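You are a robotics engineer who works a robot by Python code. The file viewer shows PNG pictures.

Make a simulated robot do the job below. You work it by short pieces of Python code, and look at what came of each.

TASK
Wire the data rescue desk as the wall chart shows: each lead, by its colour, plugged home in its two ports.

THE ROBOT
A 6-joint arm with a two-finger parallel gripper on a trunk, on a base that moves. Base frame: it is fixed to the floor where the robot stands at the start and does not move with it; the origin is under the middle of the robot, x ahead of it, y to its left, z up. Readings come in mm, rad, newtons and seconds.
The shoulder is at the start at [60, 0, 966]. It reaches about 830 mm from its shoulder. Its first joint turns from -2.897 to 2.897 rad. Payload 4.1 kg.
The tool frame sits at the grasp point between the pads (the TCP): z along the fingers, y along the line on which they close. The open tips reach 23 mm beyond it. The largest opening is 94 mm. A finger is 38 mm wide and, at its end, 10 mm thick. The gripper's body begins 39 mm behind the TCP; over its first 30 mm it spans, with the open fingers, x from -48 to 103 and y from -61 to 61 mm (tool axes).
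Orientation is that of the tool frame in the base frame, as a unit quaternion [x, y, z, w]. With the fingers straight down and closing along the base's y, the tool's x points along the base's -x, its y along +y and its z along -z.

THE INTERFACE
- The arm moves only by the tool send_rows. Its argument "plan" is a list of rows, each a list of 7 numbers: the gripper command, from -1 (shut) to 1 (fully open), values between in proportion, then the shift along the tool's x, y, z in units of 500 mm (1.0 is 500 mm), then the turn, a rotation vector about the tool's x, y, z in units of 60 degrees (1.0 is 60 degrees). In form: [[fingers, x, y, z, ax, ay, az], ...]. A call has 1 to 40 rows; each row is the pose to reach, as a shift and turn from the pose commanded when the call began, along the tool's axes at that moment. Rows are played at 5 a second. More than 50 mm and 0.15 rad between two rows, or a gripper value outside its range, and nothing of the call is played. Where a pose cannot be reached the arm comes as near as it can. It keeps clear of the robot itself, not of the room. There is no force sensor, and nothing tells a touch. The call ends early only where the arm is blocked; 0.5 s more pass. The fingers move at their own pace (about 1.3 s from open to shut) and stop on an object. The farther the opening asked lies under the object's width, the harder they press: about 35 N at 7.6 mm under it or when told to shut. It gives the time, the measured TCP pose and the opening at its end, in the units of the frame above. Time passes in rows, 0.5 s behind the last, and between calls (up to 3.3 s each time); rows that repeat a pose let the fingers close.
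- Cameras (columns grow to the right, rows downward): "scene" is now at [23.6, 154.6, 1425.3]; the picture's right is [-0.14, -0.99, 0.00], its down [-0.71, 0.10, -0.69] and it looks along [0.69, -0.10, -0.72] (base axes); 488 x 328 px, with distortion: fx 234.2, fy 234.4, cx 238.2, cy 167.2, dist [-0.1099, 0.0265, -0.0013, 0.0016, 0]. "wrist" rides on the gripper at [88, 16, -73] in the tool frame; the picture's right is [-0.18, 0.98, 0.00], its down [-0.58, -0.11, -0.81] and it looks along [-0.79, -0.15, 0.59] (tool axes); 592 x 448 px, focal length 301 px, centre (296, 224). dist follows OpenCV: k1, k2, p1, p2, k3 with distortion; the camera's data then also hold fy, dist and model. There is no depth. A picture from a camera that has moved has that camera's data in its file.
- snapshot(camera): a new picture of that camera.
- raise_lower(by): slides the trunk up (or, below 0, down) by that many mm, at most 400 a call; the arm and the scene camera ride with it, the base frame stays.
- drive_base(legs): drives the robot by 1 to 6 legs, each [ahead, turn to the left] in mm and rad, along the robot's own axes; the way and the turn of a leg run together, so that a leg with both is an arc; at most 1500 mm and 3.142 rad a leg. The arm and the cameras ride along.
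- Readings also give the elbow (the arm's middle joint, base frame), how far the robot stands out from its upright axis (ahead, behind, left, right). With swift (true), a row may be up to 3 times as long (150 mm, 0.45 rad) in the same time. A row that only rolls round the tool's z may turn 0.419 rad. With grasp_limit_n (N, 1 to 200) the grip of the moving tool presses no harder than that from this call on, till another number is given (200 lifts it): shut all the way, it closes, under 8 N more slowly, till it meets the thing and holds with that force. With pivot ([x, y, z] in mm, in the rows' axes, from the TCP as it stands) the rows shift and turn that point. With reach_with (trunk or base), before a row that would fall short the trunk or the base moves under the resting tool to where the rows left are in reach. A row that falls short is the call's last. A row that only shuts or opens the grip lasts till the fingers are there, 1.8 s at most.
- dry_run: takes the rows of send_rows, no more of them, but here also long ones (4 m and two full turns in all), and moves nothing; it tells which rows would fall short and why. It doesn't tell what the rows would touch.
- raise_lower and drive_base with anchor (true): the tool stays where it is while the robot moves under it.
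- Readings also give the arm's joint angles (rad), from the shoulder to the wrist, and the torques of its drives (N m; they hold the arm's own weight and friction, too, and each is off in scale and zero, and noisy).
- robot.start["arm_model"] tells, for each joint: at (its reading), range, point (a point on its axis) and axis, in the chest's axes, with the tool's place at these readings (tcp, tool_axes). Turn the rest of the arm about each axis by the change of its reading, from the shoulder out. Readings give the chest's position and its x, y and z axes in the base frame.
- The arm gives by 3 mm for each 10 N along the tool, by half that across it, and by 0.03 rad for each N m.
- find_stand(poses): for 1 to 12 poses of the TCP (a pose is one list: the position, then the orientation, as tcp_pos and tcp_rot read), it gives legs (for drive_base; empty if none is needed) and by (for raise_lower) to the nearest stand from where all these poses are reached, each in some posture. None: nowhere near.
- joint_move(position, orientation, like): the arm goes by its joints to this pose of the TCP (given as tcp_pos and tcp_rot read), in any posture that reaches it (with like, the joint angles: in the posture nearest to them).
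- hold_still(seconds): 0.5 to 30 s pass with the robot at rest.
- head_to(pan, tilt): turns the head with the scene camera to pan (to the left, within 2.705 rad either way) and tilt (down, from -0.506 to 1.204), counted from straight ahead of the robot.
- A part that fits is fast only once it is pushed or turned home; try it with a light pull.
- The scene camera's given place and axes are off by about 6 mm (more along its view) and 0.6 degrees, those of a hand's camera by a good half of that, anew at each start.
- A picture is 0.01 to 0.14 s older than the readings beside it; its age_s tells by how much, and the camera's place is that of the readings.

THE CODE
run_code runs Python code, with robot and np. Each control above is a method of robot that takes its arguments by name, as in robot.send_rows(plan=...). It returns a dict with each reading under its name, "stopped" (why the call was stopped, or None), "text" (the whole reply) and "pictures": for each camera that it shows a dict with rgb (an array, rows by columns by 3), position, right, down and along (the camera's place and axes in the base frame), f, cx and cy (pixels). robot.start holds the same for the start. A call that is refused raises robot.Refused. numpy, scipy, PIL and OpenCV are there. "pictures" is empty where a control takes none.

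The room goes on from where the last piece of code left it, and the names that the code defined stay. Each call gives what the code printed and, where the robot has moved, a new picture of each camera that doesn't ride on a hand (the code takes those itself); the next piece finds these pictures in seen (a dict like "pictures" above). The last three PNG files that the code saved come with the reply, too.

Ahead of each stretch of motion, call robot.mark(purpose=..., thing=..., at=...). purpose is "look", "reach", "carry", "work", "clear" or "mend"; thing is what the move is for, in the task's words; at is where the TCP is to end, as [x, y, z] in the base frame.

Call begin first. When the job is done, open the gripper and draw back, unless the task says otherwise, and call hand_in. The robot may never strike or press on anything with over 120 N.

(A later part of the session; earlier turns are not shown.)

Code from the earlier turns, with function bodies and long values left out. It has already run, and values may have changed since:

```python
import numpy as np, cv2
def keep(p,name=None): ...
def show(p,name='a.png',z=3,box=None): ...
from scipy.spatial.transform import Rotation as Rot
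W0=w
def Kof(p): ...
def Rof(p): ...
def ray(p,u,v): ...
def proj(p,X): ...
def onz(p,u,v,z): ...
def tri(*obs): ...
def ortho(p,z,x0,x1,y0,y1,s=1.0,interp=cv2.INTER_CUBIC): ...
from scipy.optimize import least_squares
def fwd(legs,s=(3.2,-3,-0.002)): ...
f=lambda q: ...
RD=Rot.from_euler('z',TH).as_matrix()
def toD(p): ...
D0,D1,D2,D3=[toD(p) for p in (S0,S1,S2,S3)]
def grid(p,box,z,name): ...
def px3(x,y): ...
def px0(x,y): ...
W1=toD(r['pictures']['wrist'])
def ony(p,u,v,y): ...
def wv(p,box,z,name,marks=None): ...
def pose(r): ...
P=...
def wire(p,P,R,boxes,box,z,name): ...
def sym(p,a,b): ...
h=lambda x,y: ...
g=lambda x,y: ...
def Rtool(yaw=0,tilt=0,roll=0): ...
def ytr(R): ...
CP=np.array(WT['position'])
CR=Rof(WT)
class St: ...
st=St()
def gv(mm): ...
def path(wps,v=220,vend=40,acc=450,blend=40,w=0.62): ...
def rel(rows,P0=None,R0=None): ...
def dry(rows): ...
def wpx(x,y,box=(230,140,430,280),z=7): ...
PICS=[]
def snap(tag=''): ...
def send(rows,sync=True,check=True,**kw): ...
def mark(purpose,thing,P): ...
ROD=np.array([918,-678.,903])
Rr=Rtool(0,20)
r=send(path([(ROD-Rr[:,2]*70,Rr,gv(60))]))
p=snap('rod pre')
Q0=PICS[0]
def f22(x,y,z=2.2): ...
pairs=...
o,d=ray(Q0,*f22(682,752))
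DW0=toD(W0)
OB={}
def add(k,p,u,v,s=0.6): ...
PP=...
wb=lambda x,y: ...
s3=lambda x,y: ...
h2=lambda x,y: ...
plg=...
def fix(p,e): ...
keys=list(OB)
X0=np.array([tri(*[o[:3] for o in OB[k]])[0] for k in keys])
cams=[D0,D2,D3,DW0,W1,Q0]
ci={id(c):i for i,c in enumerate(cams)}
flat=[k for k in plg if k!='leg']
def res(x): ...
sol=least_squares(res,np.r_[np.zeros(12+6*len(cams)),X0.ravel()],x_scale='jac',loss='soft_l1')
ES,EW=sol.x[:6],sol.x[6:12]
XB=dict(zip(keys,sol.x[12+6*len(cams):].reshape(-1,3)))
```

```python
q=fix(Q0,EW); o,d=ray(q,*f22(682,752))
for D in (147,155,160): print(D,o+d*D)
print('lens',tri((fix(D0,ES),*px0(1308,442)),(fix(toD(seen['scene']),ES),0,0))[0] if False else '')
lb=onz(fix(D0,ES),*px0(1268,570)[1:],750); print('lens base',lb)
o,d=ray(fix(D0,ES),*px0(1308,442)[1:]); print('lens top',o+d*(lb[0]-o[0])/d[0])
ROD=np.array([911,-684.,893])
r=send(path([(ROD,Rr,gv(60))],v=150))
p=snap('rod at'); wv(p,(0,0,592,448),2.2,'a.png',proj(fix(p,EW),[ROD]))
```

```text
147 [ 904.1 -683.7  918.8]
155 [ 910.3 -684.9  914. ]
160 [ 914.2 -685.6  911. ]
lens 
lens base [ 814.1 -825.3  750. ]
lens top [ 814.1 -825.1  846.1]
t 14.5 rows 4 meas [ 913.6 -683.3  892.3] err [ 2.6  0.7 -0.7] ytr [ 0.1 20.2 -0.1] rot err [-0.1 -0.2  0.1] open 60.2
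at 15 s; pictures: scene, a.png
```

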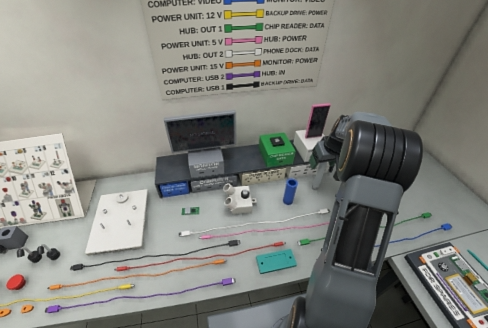

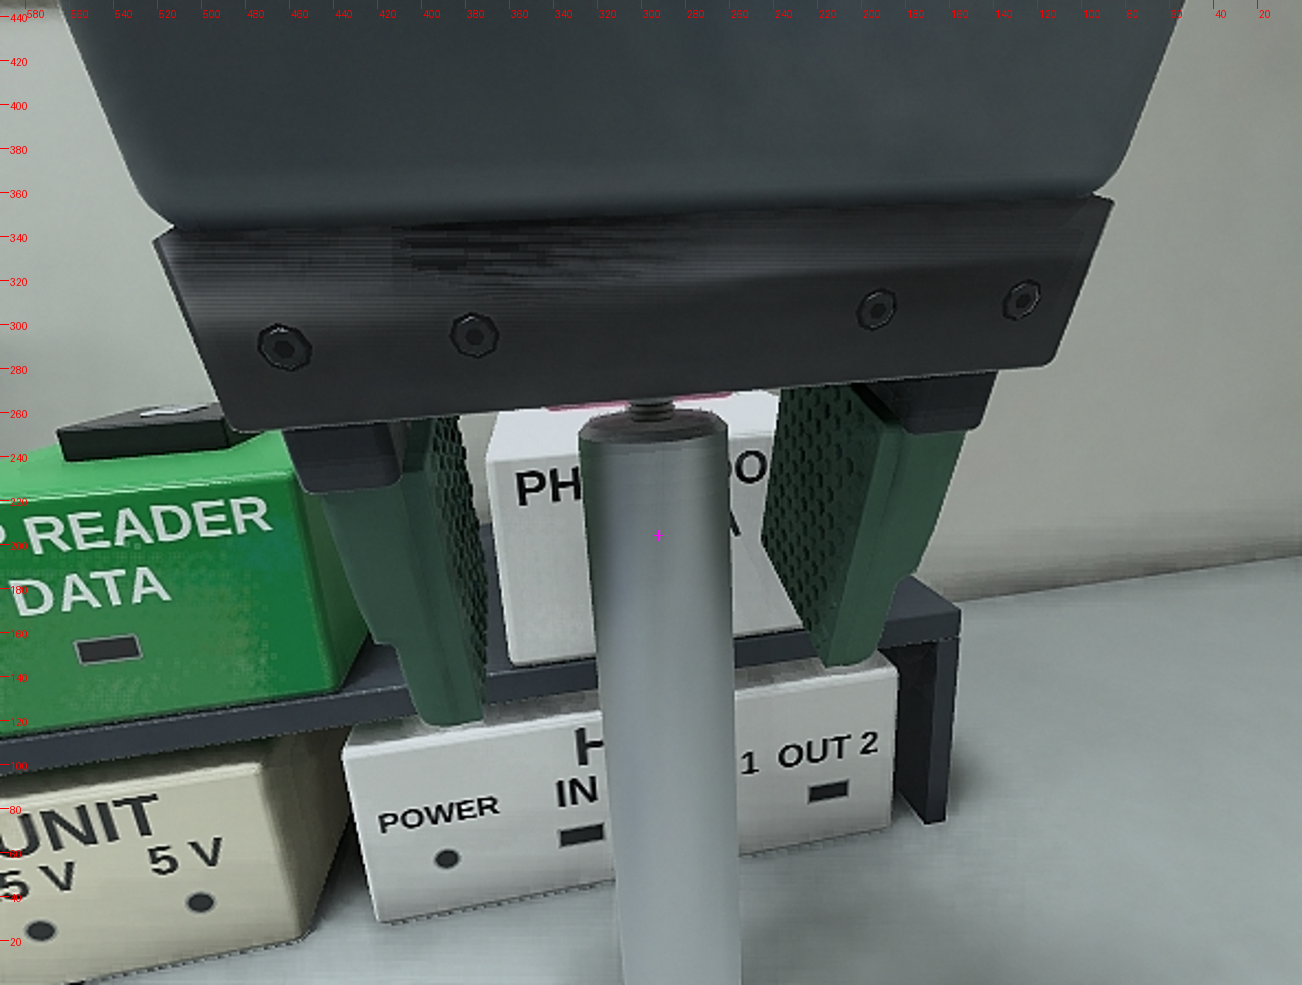

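```python
HOME={'rod':(st.P.copy(),st.R.copy())}
r=send([(st.P,st.R,-1.0)],grasp_limit_n=30)
p=snap('rod grip'); wv(p,(0,0,592,448),1.5,'a.png')
print(r['joint torques'])
```

```text
t 16.3 rows 1 meas [ 912.3 -684.5  891.5] err [ 1.3 -0.5 -1.5] ytr [ 0.1 20.3 -0. ] rot err [-0.  -0.3  0.1] open 24.8
[-0.32, -17.4, -0.5, -7.48, 0.36, -0.02, 0.12]
at 16 s; pictures: scene, a.png
```

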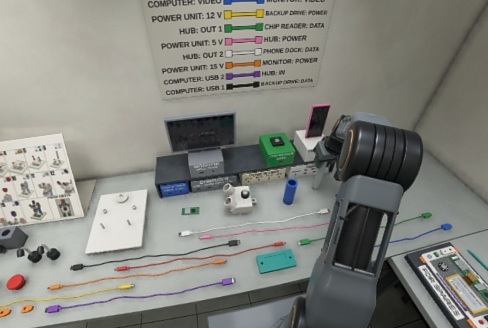

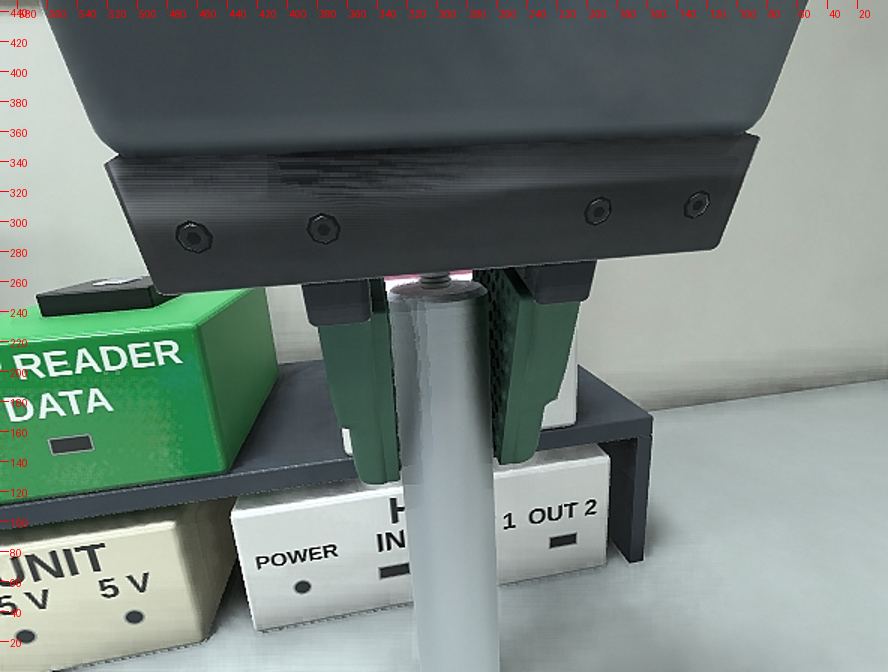

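```python
PARK={'rod':(np.array([950,-880,892.5]),Rtool(-40,20))}
Pp,Rp=PARK['rod']
mark('carry','microscope rod, parked out of the way of the ports',Pp)
up=np.array([0,0,1.])
r=send(path([(ROD+up*22,Rr,-1),(np.array([915,-800,915.]),Rtool(-22,20),-1),(Pp+up*22,Rp,-1),(Pp,Rp,-1)],v=180,vend=15,blend=40))
print(r['joint torques'])
p=snap('rod park'); wv(p,(0,0,592,448),1.5,'a.png')
```

```text
t 18.6 rows 9 meas [ 951.9 -880.   894. ] err [ 1.9 -0.   1.5] ytr [-40.   20.2   0.1] rot err [-0.1 -0.3  0. ] open 24.8
[-0.01, -25.76, -0.41, -9.62, -0.05, -0.52, 0.04]
at 19 s; pictures: scene, a.png
```

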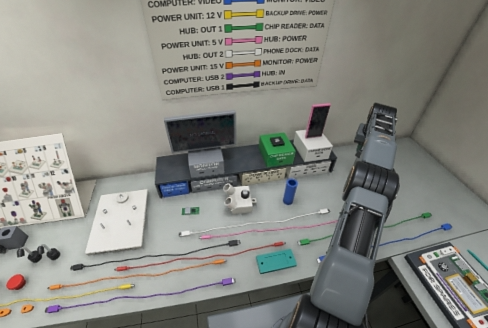

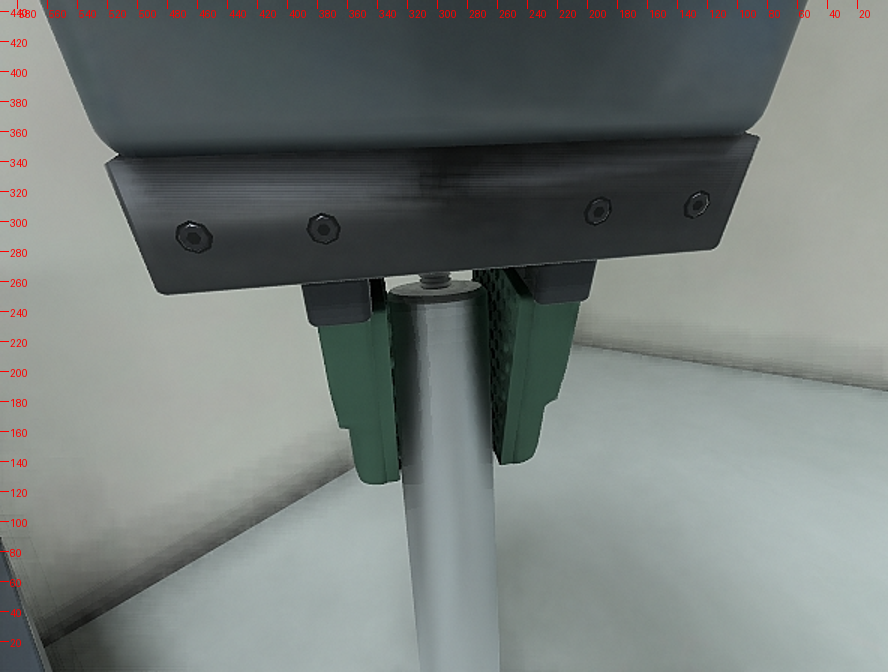

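```python
mark('clear','microscope rod',Pp-Rp[:,2]*80)
r=send([(Pp-up*1,Rp,-1.0)]); r=send([(st.P,st.R,gv(62))])
TUBE=np.array([876,-558.,830]); Rtb=Rtool(0,24)
mark('reach','blue microscope tube that blocks the power unit ports',TUBE)
r=send(path([(Pp-Rp[:,2]*100,Rp,gv(62)),(np.array([870,-720,975.]),Rtool(-15,22),gv(70)),(TUBE-Rtb[:,2]*70,Rtb,gv(70))],blend=45))
p=snap('tube pre'); wv(p,(0,0,592,448),2.2,'a.png',proj(fix(p,EW),[[876,-558,849]]))
```

```text
t 18.9 rows 1 meas [ 951.2 -880.4  892.8] err [ 1.2 -0.4  1.3] ytr [-39.8  20.2   0.2] rot err [ 0.  -0.3  0.2] open 24.8
t 20.1 rows 1 meas [ 950.9 -880.5  892.7] err [ 0.9 -0.5  1.2] ytr [-39.8  20.2   0.2] rot err [ 0.  -0.3  0.2] open 61.7
t 23.2 rows 13 meas [ 848.3 -558.3  895.1] err [ 0.7 -0.3  1.2] ytr [ 0.1 24.1 -0.3] rot err [-0.3 -0.1  0.1] open 69.6
at 23 s; pictures: scene, a.png
```

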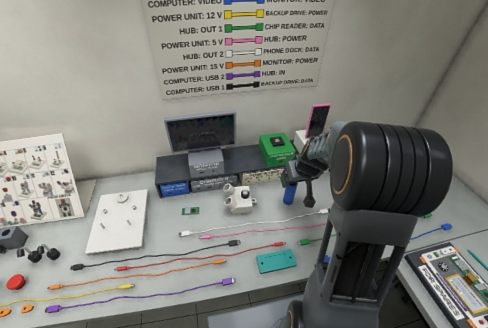

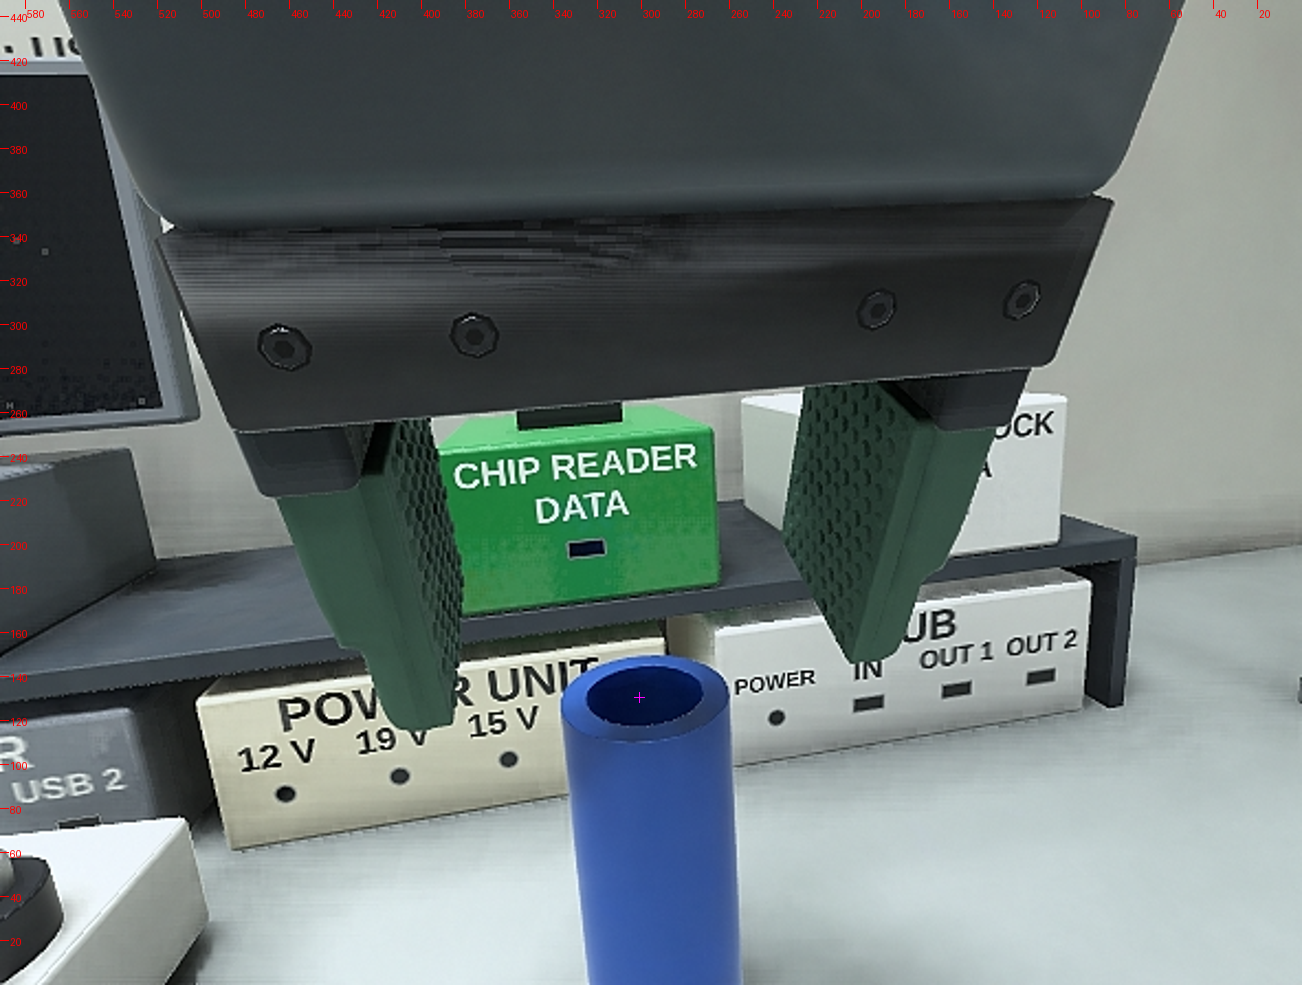

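```python
def boxpts(lo,hi,s=8):
    ax=[np.linspace(l,h,max(2,int(np.ceil((h-l)/s))+1)) for l,h in zip(lo,hi)]
    G=np.stack(np.meshgrid(*ax,indexing='ij'),-1).reshape(-1,3)
    return G[((G==np.array(lo))|(G==np.array(hi))).any(1)]
def grip_pts(o):
    h=o/2; parts={'fing':np.r_[boxpts((-19,h,5),(19,h+10,23),5),boxpts((-19,-h-10,5),(19,-h,23),5),boxpts((-19,h,-39),(19,h+14,5)),boxpts((-19,-h-14,-39),(19,-h,5))],
    'body':np.r_[boxpts((-38,-46,-90),(26,46,-39)),boxpts((-48,-25,-90),(-33,25,-50))],'cam':boxpts((26,-15,-105),(103,45,-45)),'wrist':boxpts((-42,-45,-220),(42,45,-90),15)}
    return parts
OBS={'lens':('cyl',814,-825,30,848),'rod':('cyl',951,-880,13,928),'rack':('box',(980,-796,750),(1125,-94,832)),'mon':('box',(980,-342,832),(1125,-219,897)),'screen':('box',(1038,-400,900),(1065,-165,1045)),
'chipr':('box',(980,-606,832),(1125,-499,905)),'dock':('box',(980,-758,832),(1125,-651,895)),'phone':('box',(1025,-740,890),(1070,-670,1030)),'head':('box',(845,-435,750),(950,-320,822)),
'wbase':('box',(780,-48,750),(1025,130,775)),'pegs':('box',(865,-20,750),(1010,105,805)),'teal':('box',(635,-500,750),(692,-385,760)),'chip':('box',(882,-236,750),(920,-170,758))}
def sdist(o,X):
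    if o[0]=='cyl':
        d=np.c_[np.hypot(X[:,0]-o[1],X[:,1]-o[2])-o[3],X[:,2]-o[4]]
    else:
        lo,hi=np.array(o[1]),np.array(o[2]); d=np.maximum(lo-X,X-hi)
    return np.linalg.norm(np.maximum(d,0),axis=1)+np.minimum(d.max(1),0)
def clear(rows,o,skip=(),held=None,lim=15,verbose=True):
    parts=grip_pts(o); 
    if held is not None: parts['held']=held
    seq=[(st.P,st.R,st.g)]+list(rows); best={}
    for i in range(1,len(seq)):
        for t in(.34,.67,1):
            P_=seq[i-1][0]*(1-t)+seq[i][0]*t; R_=seq[i-1][1]@Rot.from_rotvec(t*Rot.from_matrix(seq[i-1][1].T@seq[i][1]).as_rotvec()).as_matrix()
            for pn,pts_ in parts.items():
                X=pts_@R_.T+P_
                for k,ob in list(OBS.items())+[('table',None)]:
                    if k in skip: continue
                    dd=(X[:,2].min()-750) if ob is None else sdist(ob,X).min()
                    if dd<best.get((pn,k),(1e9,))[0]: best[(pn,k)]=(round(float(dd),1),i)
    out={k:v for k,v in best.items() if v[0]<lim}
    if verbose: print('near:',out)
    return out
TUBE=np.array([876,-559.3,830])
r=send(path([(TUBE,Rtb,gv(70))],v=150))
HOME['tube']=(st.P.copy(),st.R.copy())
p=snap('tube at'); wv(p,(0,0,592,448),2.2,'a.png',proj(fix(p,EW),[[876,-559,849]]))
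PARK['tube']=(np.array([885,-975,828.8]),Rtool(-35,24)); Pp,Rp=PARK['tube']
held=np.array([[19*np.cos(t),19*np.sin(t),z] for t in np.arange(0,6.28,.5) for z in np.arange(-80,21,10)])@Rtb
rows=path([(TUBE+up*70,Rtb,-1),(np.array([880,-800,905.]),Rtool(-15,24),-1),(Pp+up*70,Rp,-1),(Pp,Rp,-1)],v=200,vend=15,blend=40)
clear(rows,38,held=held,lim=25); print(dry(rows))
```

```text
t 24.4 rows 4 meas [ 877.6 -559.6  828.7] err [ 1.6 -0.3 -1.3] ytr [-0.  23.8 -0.2] rot err [-0.2  0.2 -0. ] open 69.6
near: {('fing', 'rod'): (18.8, 12), ('cam', 'lens'): (13.5, 17), ('held', 'lens'): (18.1, 10), ('held', 'table'): (-1.2, 17)}
would fall short: row 14 (row 14: the arm is stretched; short by 4.0 mm and 0.0 rad; another posture of the arm reaches the last pose; with reach_with the robot looks for a place from which the rows are in reach)
at 24 s; pictures: scene, a.png
```

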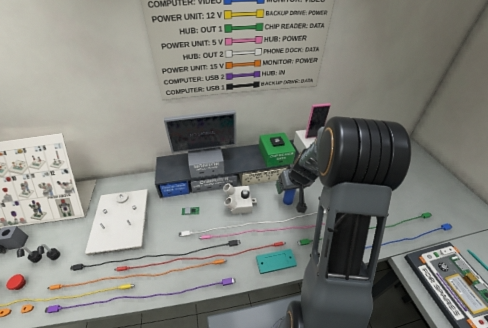

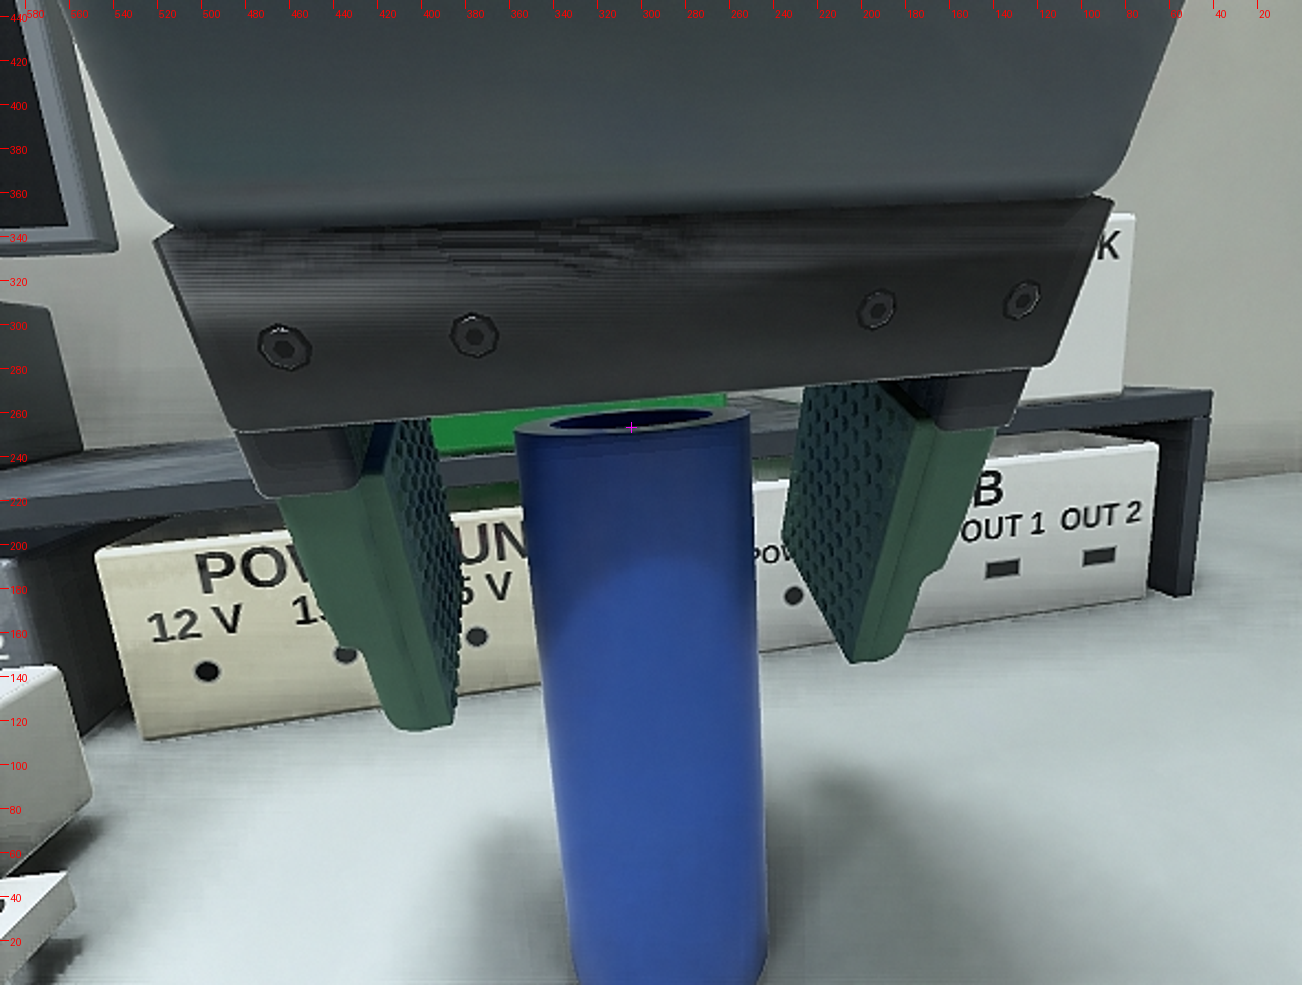

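```python
PARK['tube']=(np.array([862,-978,828.8]),Rtool(-33,24)); Pp,Rp=PARK['tube']
mk=lambda:path([(TUBE+up*75,Rtb,-1),(np.array([884,-810,925.]),Rtool(-15,24),-1),(Pp+up*75,Rp,-1),(Pp,Rp,-1)],v=200,vend=15,blend=40)
rows=mk(); c=clear(rows,38,held=held,lim=25); t=dry(rows); print(t)
if 'every row' in t and min(v[0] for k,v in c.items() if k[1]!='table')>10:
    r=send([(st.P,st.R,-1.0)])
    if 33<r['opening']<42:
        mark('carry','blue microscope tube, parked out of the way of the ports',Pp)
        r=send(mk()); p=snap('tube park'); wv(p,(0,0,592,448),1.5,'a.png')
```

```text
near: {('held', 'lens'): (18.2, 10), ('held', 'table'): (-1.2, 17)}
every row is in reach
t 26.0 rows 1 meas [ 877.6 -559.5  829.2] err [ 1.6 -0.2 -0.8] ytr [-0.  23.8 -0.2] rot err [-0.2  0.2 -0. ] open 37.8
t 29.8 rows 17 meas [ 863.9 -977.9  830.1] err [1.9 0.1 1.3] ytr [-32.7  23.8  -0. ] rot err [0.1 0.1 0.3] open 37.8
at 30 s; pictures: scene, a.png
```

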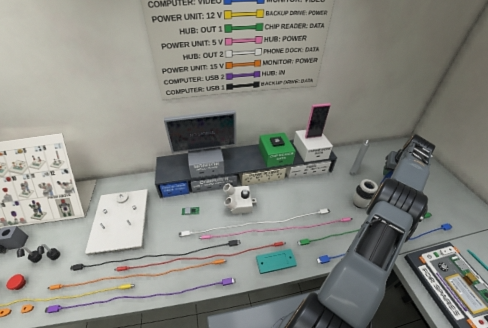

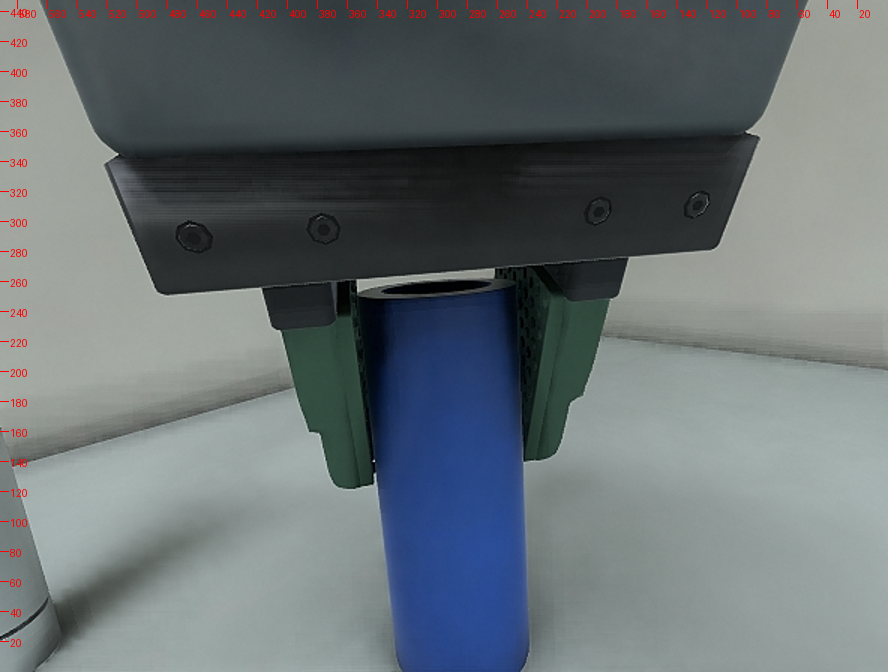

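```python
SC=fix(toD(seen['scene']),ES)
grid(SC,(215,170,265,222),18,'a.png')
grid(SC,(75,180,160,262),12,'b.png')
grid(fix(D0,ES),(235,95,275,130),22,'c.png')
```

```text
at 30 s; pictures: a.png, b.png, c.png
```

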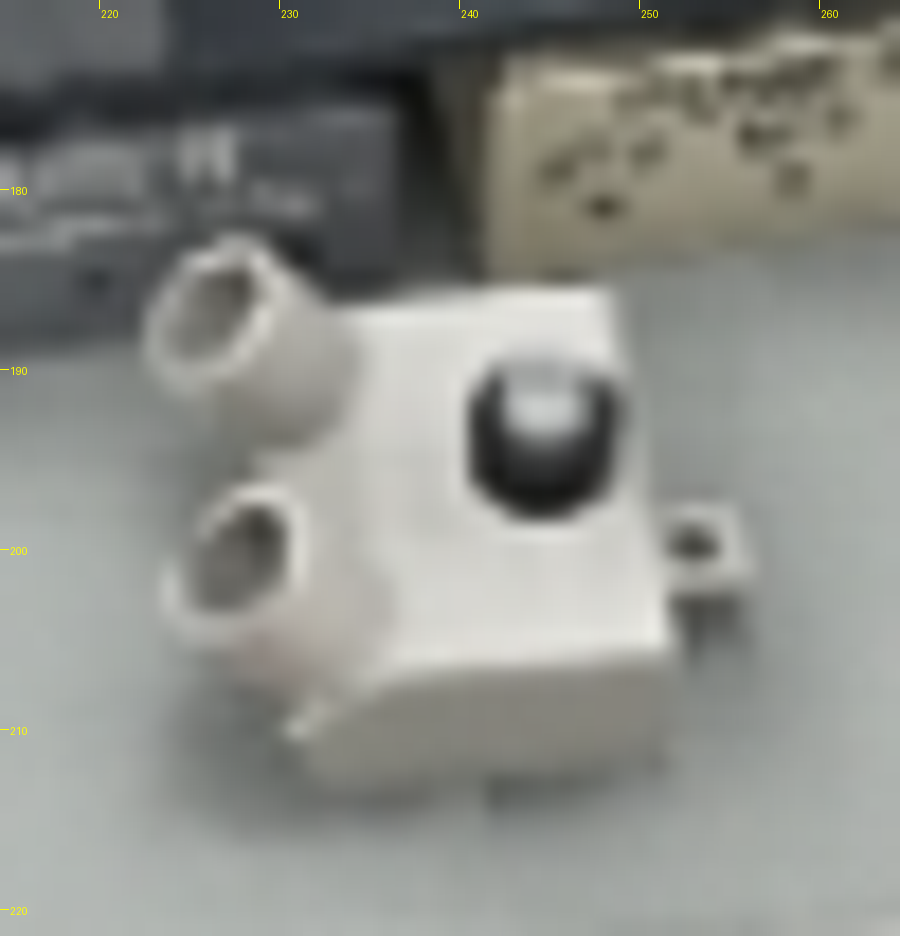

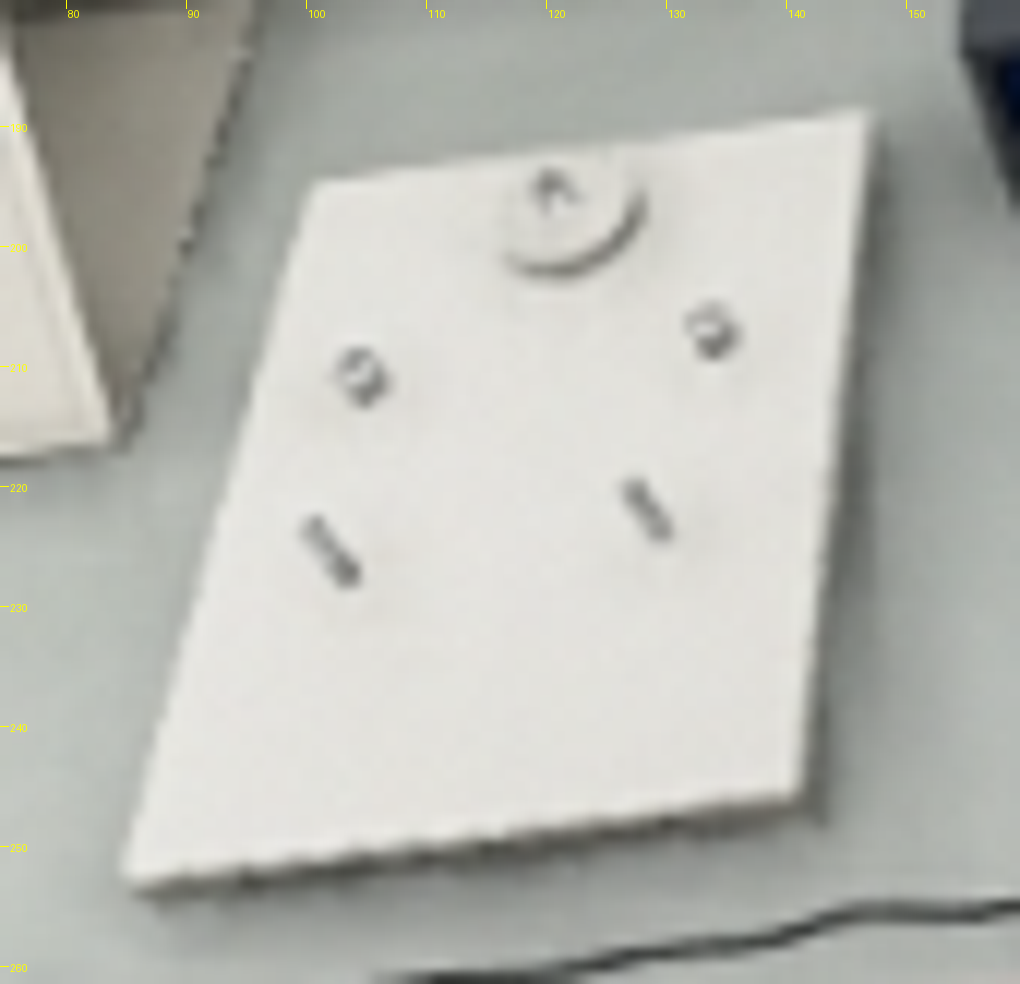

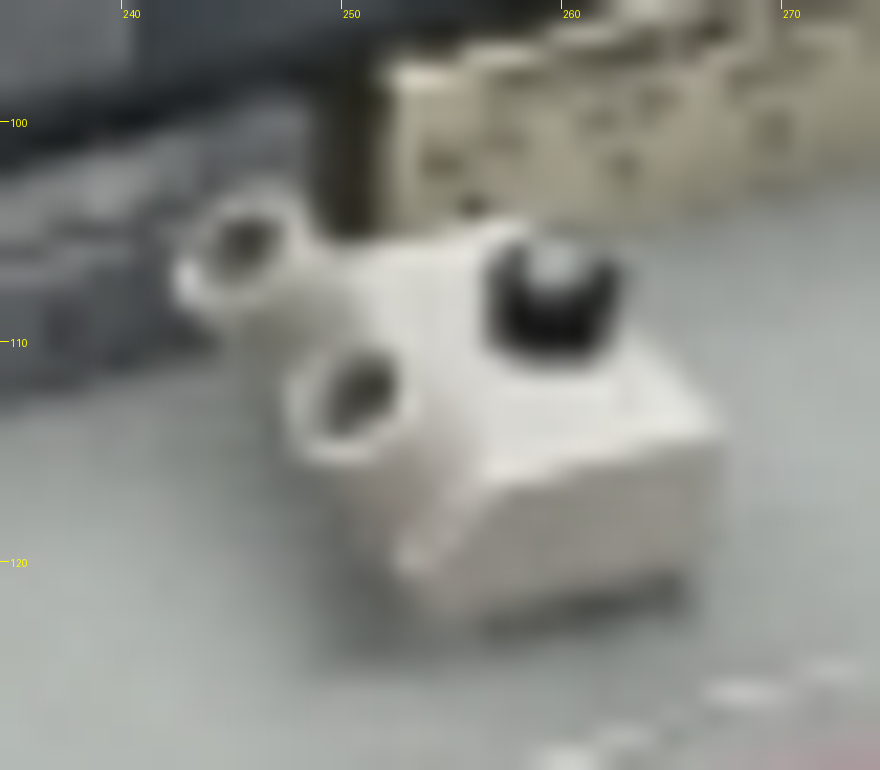

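```python
F0=fix(D0,ES); FW1=fix(W1,EW)
ha=lambda x,y:(SC,215+x/18-.5,170+y/18-.5); hc=lambda x,y:(F0,235+x/22-.5,95+y/22-.5); hb=lambda x,y:(SC,75+x/12-.5,180+y/12-.5)
tp=fix([q for q in PICS if q['tag']=='tube pre'][0],EW); ta=fix([q for q in PICS if q['tag']=='tube at'][0],EW)
print('BR top',tri(ha(608,290),hc(530,220),(tp,*f22(186,818)),(ta,*f22(58,666))))
print('FR top',tri(ha(672,652),hc(722,432)))
print('FL top',tri(ha(392,672),hc(490,484),(FW1,*wb(540,792))))
print('FL nose',tri(ha(295,730),hc(405,562),(FW1,*wb(467,840))))
print('FL bot',tri(ha(325,785),hc(465,622),(FW1,*wb(540,905))))
print('BR bot',tri((tp,*f22(208,918)),(ta,*f22(92,800))))
print('lug',tri(ha(742,508),(ta,*f22(66,872))),onz(*ha(750,590),770))
print('knob top',tri(ha(545,400),hc(552,262)))
for z in (800,805): print('knob',onz(*ha(468,430),z),onz(*ha(622,430),z))
for nm,a,b in [('wb FL',(125,880),(474,492)),('wb FR',(800,792),(598,454)),('wb BR',(868,110),(551,366)),('wb BL',(313,183),(441,394)),('pegL',(348,578),(492,444)),('pegR',(660,533),(552,425))]:
    print(nm,tri(hb(*a),(F0,*s3(*b))))
```

```text
BR top (array([ 939. , -422.9,  795.6]), [1.76, 1.26, 0.91, 0.41])
FR top (array([ 842. , -411.9,  800.6]), [0.13, 0.13])
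FL top (array([ 853.1, -361.4,  793.8]), [0.49, 1.97, 1.74])
FL nose (array([ 854.5, -342.3,  779.9]), [0.93, 1.36, 0.47])
FL bot (array([ 848.9, -350.9,  765.4]), [3.88, 2.71, 1.73])
BR bot (array([ 939. , -422.7,  759.4]), [0.57, 0.57])
lug (array([ 899. , -442.1,  767.4]), [0.58, 0.58]) [ 875.9 -437.5  770. ]
knob top (array([ 892.3, -398.5,  818.3]), [0.39, 0.39])
knob [ 902.6 -386.1  800. ] [ 896.6 -415.5  800. ]
knob [ 898.5 -385.2  805. ] [ 892.5 -414.3  805. ]
wb FL (array([781.4, 130.7, 774.5]), [1.38, 1.38])
wb FR (array([781.9, -43.2, 768.1]), [1.01, 1.01])
wb BR (array([1016.4,  -48.1,  769.6]), [2.53, 2.53])
wb BL (array([1016.1,  126.8,  775.3]), [0.12, 0.12])
pegL (array([862.9,  85.4, 776.8]), [0.12, 0.12])
pegR (array([861.1,  -2.5, 778.6]), [0.63, 0.63])
at 30 s; pictures: none, as the robot has not moved
```

```python
Pp,Rp=PARK['tube']
mark('clear','blue microscope tube',Pp-Rp[:,2]*80)
r=send([(st.P,st.R,gv(66))])
OBS['tube']=('cyl',863,-978,19,850)
HEAD=np.array([896,-400,821.])
Ppre=np.array([885,-400,880.]); Rpre=Rtool(0,12)
rows=path([(Pp-Rp[:,2]*105,Rp,gv(66)),(np.array([830,-780,935.]),Rtool(-15,20),gv(50)),(np.array([870,-440,915.]),Rtool(0,14),gv(48)),(Ppre,Rpre,gv(48))],blend=50)
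c=clear(rows,66,lim=25)
mark('reach','microscope head that blocks the computer ports',HEAD)
r=send(rows)
p=snap('head pre'); wv(p,(0,0,592,448),2.2,'a.png',proj(fix(p,EW),[[896,-400,808],[896,-400,820],[939,-422,796]]))
```

```text
t 30.8 rows 1 meas [ 865.1 -978.3  827.9] err [ 3.1 -0.3 -0.9] ytr [-32.7  23.8  -0. ] rot err [0.1 0.1 0.3] open 66.0
near: {('fing', 'tube'): (13.5, 2), ('body', 'tube'): (17.9, 1)}
t 34.8 rows 18 meas [ 885.8 -399.8  880.5] err [0.8 0.2 0.5] ytr [ 0.3 12.1 -0.3] rot err [-0.3 -0.1  0.3] open 48.0
at 35 s; pictures: scene, a.png
```

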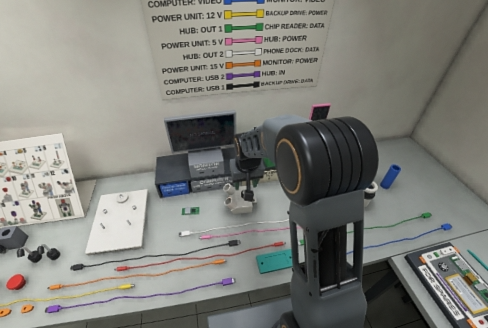

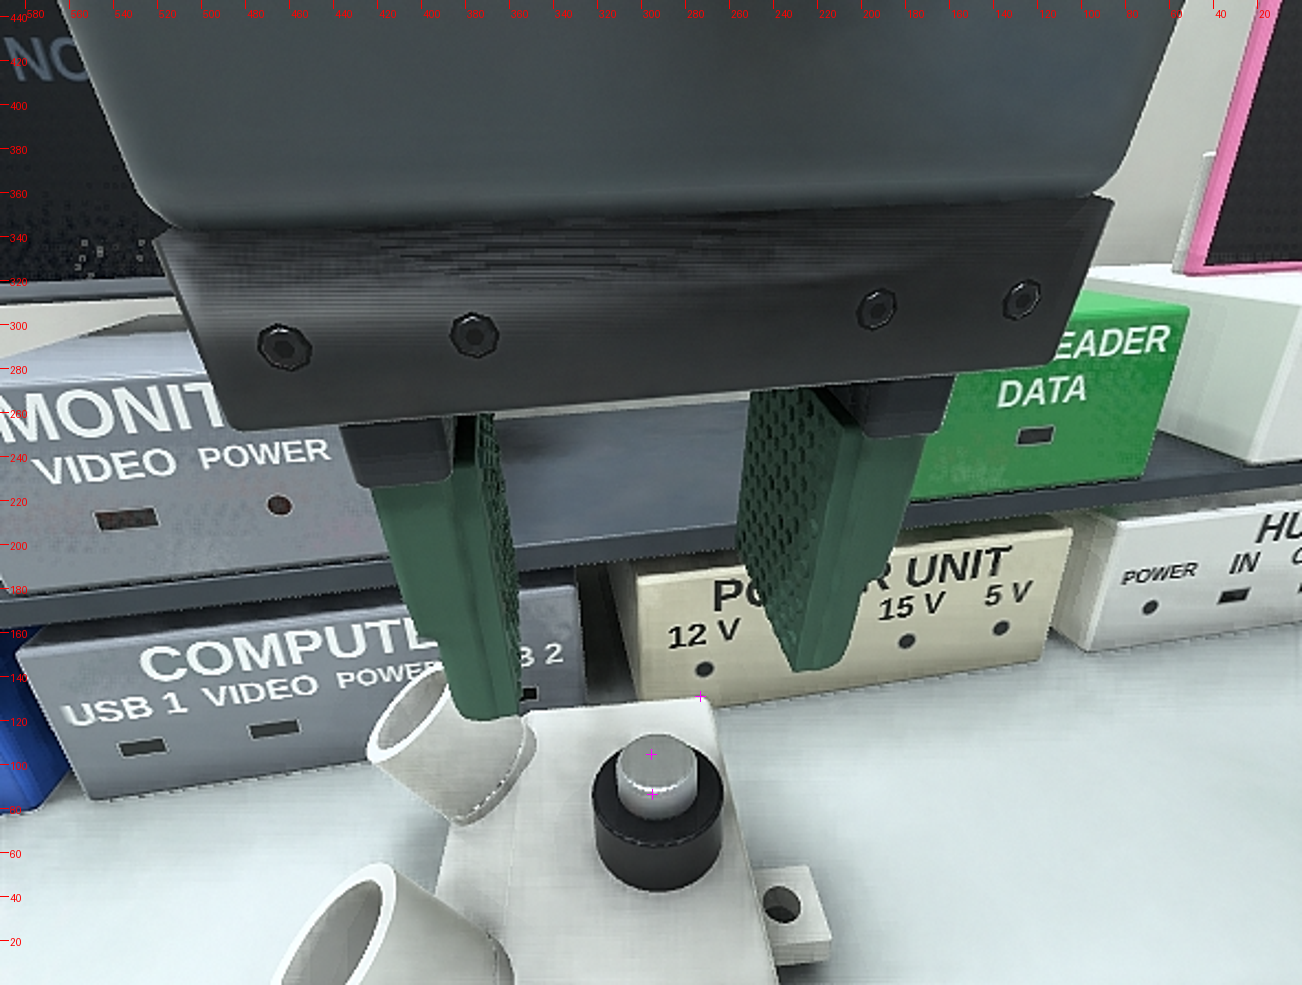

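```python
q=fix(p,EW)
print(tri((q,*f22(657,760)),ha(545,400),hc(552,262)))
print('BR',tri((q,*f22(712,700)),(tp,*f22(186,818)),(ta,*f22(58,666))))
for z in (793,796,799):
    a_=onz(q,*f22(658,891),z); l=onz(q,*f22(596,840),z); r_=onz(q,*f22(720,838),z); print(z,a_,l,r_,(l+r_)/2)
for z in (808,811,814):
    l=onz(q,*f22(592,795),z); r_=onz(q,*f22(724,793),z); print(z,onz(q,*f22(658,845),z),(l+r_)/2,np.linalg.norm(l-r_))
print(onz(q,*f22(537,745),796),onz(q,*f22(515,970),796),onz(q,*f22(778,980),796))
```

```text
(array([ 895.4, -400.2,  816.5]), [1.94, 1.82, 0.16])
BR (array([ 936.4, -424.9,  797. ]), [0.45, 0.63, 0.28])
793 [ 883.4 -398.5  793. ] [ 898.8 -386.3  793. ] [ 893.5 -415.4  793. ] [ 896.2 -400.8  793. ]
796 [ 881.3 -398.2  796. ] [ 896.4 -386.2  796. ] [ 891.2 -414.7  796. ] [ 893.8 -400.5  796. ]
799 [ 879.2 -397.8  799. ] [ 894.  -386.2  799. ] [ 888.9 -414.1  799. ] [ 891.4 -400.1  799. ]
808 [ 882.9 -398.8  808. ] [ 895.8 -401.2  808. ] 30.293559496019807
811 [ 880.5 -398.4  811. ] [ 893.2 -400.8  811. ] 29.563509726599722
814 [ 878.2 -398.1  814. ] [ 890.5 -400.3  814. ] 28.833459957179613
[ 929.4 -373.2  796. ] [ 870.8 -367.8  796. ] [ 859.3 -417.3  796. ]
at 35 s; pictures: none, as the robot has not moved
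```

```python
HEAD=np.array([894,-401.3,820.]); Rh=Rtool(0,0)
r=send(path([(HEAD+up*28,Rh,gv(39)),(HEAD,Rh,gv(39))],v=110,vend=15,blend=15))
p=snap('head at'); wv(p,(0,0,592,448),2.2,'a.png')
```

```text
t 36.0 rows 4 meas [ 895.6 -401.8  820.5] err [ 1.6 -0.5  0.5] ytr [ 0.1  0.2 -0.2] rot err [-0.2 -0.2  0.1] open 39.1
at 36 s; pictures: scene, a.png
```

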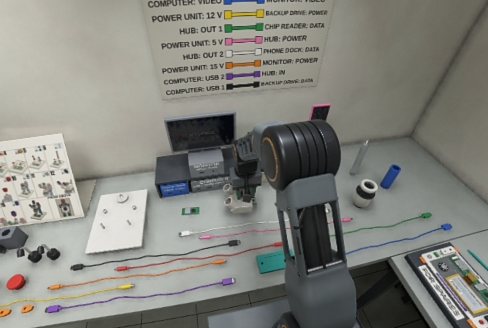

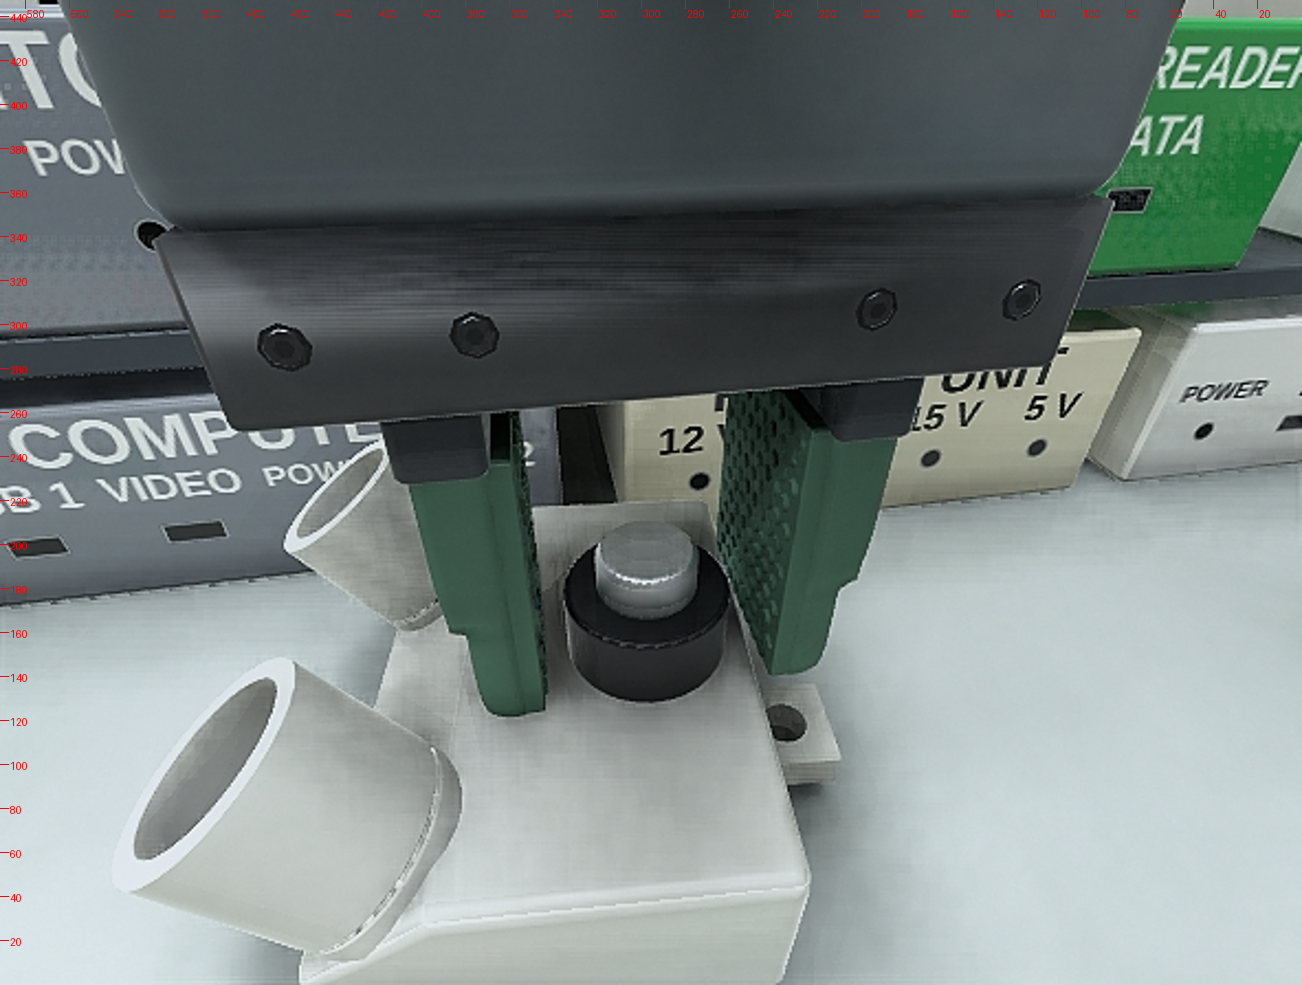

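```python
HOME['head']=(st.P.copy(),st.R.copy())
r=send([(st.P,st.R,-1.0)],grasp_limit_n=200)
pg=snap('head grip')
PARK['head']=(np.array([832,41,842.]),Rtool(90,0)); Pp,Rp=PARK['head']
held=boxpts((-48,-42,-70),(46,80,0),10)@Rh
rows=path([(HEAD+up*60,Rh,-1),(np.array([830,-200,885.]),Rtool(45,0),-1),(Pp+np.array([-4,-10,42]),Rp,-1),(Pp+up*22,Rp,-1)],v=170,vend=20,blend=35,w=0.55)
clear(rows,30,skip=('head',),held=held,lim=25); print(dry(rows))
if 27<r['opening']<33:
    mark('carry','microscope head, parked out of the way of the ports',Pp)
    r=send(rows); p=snap('head park pre'); wv(p,(0,0,592,448),2.2,'a.png'); wv(pg,(0,0,592,448),1.5,'b.png')
```

```text
t 36.8 rows 1 meas [ 894.3 -400.8  820.9] err [0.3 0.5 0.9] ytr [ 0.1  0.2 -0.3] rot err [-0.3 -0.2  0.1] open 29.2
near: {('held', 'wbase'): (19.0, 19), ('held', 'pegs'): (-9.0, 19), ('held', 'table'): (5.5, 1)}
every row is in reach
t 41.2 rows 19 meas [832.6  41.2 862.8] err [ 0.6  0.2 -1.2] ytr [90.3 -0.2  0. ] rot err [-0.2  0.   0.3] open 29.2
at 41 s; pictures: scene, a.png, b.png
```

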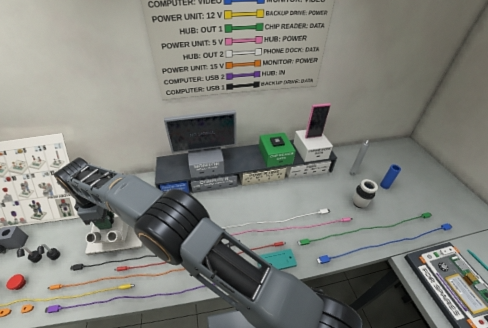

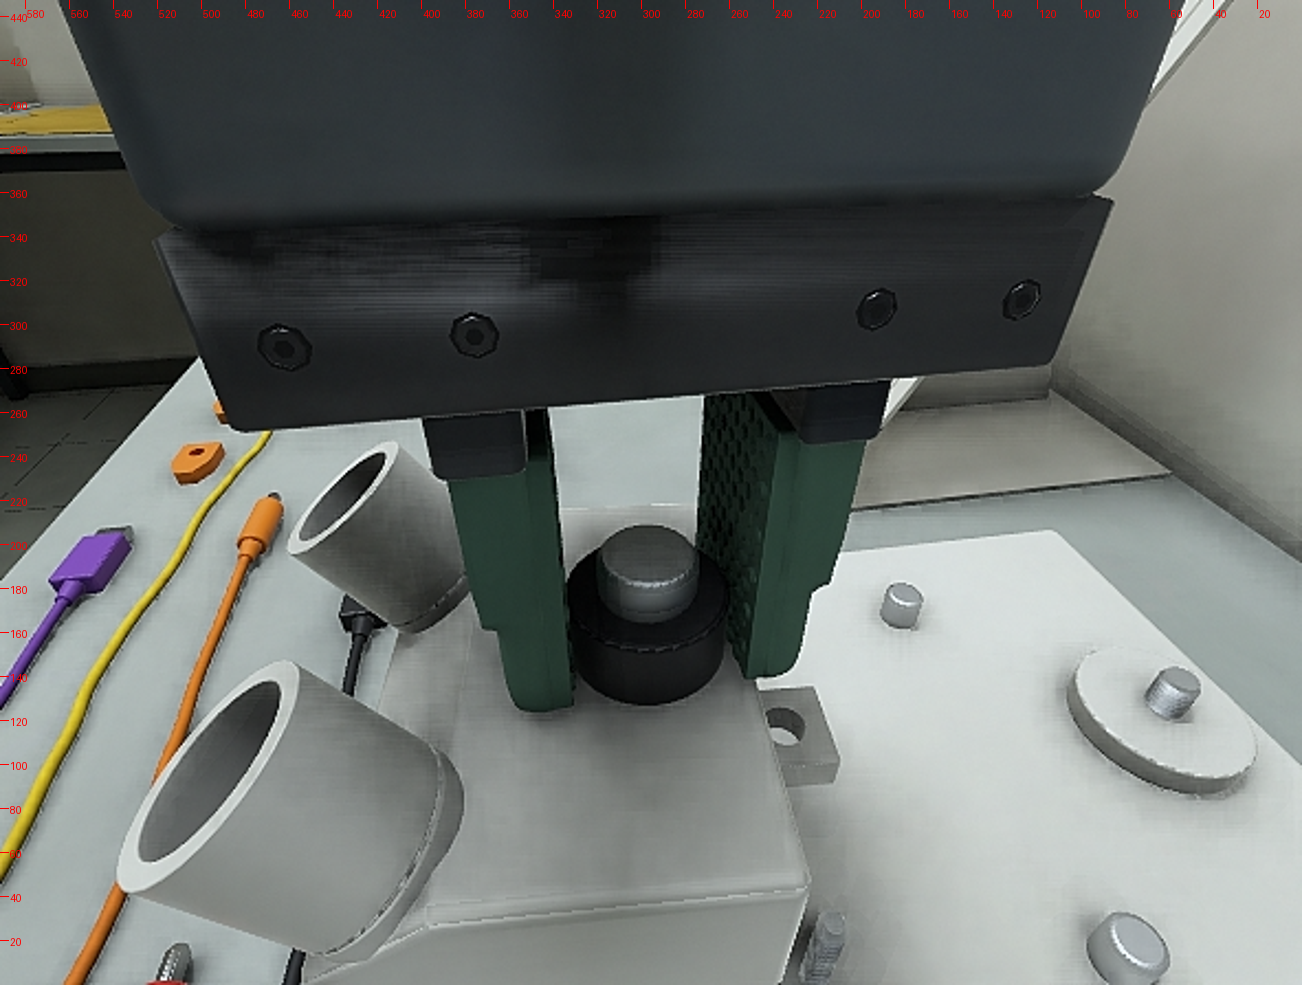

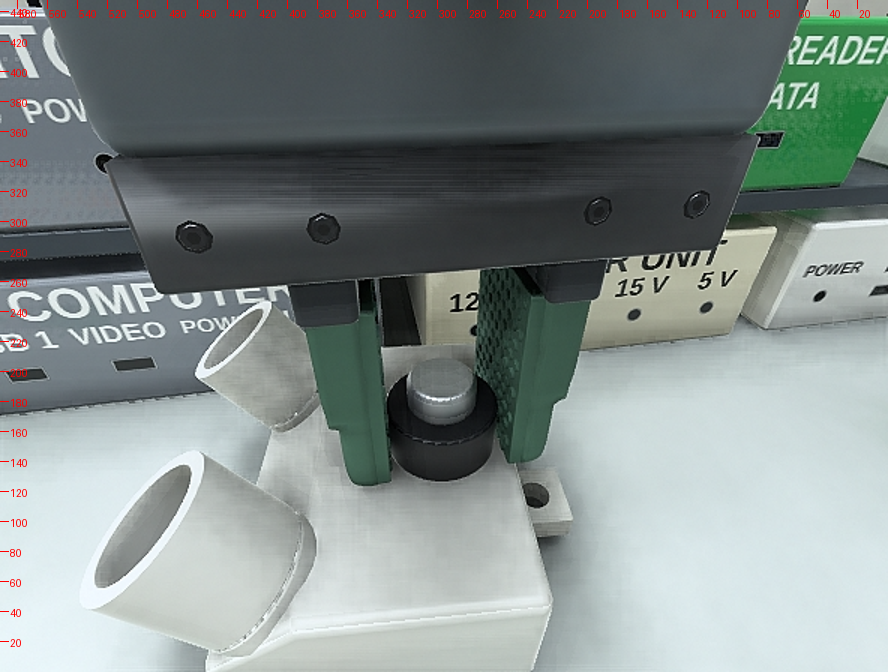

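```python
q=fix(p,EW)
print('BL',tri((q,*f22(1053,532)),hb(313,183),(F0,*s3(441,394))))
print('pinL top',tri((q,*f22(902,594)),hb(357,368)),'pinR top',tri((q,*f22(1127,935)),hb(707,322)))
print('stud top',tri((q,*f22(831,920)),hb(632,488)))
print('purpleL',tri((q,*f22(91,562)),(fix(D3,ES),*s3(159,927)),(F0,*s3(457,601))),'orangeL',tri((q,*f22(261,525)),(fix(D3,ES),*s3(166,861)),(F0,*s3(438,568))))
for z in (768,770,772,775): print(z,onz(q,*f22(1053,532),z),onz(q,*f22(850,553),z),onz(q,*f22(1300,762),z))
print(onz(q,*f22(808,882),839),onz(q,*f22(757,680),839))
grid(fix(toD(seen['scene']),ES),(70,190,150,270),10,'a.png')
```

```text
BL (array([1014.3,  126.7,  774.8]), [3.2, 1.83, 1.4])
pinL top (array([923. ,  87.6, 792.7]), [0.85, 0.85]) pinR top (array([931.7,  -6.2, 779.1]), [2.61, 2.61])
stud top (array([862. ,   0.2, 800.3]), [1.68, 1.68])
purpleL (array([632. , 193.5, 757.8]), [0.22, 0.65, 0.65]) orangeL (array([692.7, 204.6, 758.6]), [1.1, 0.21, 1.1])
768 [1017.3  131.5  768. ] [930.5 133.8 768. ] [1017.7   27.5  768. ]
770 [1014.9  129.4  770. ] [929.2 131.7 770. ] [1015.3   26.7  770. ]
772 [1012.6  127.4  772. ] [927.9 129.6 772. ] [1013.    25.8  772. ]
775 [1009.1  124.2  775. ] [925.9 126.5 775. ] [1009.5   24.5  775. ]
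[848.4  -6.2 839. ] [852.1  28.6 839. ]
at 41 s; pictures: a.png
```

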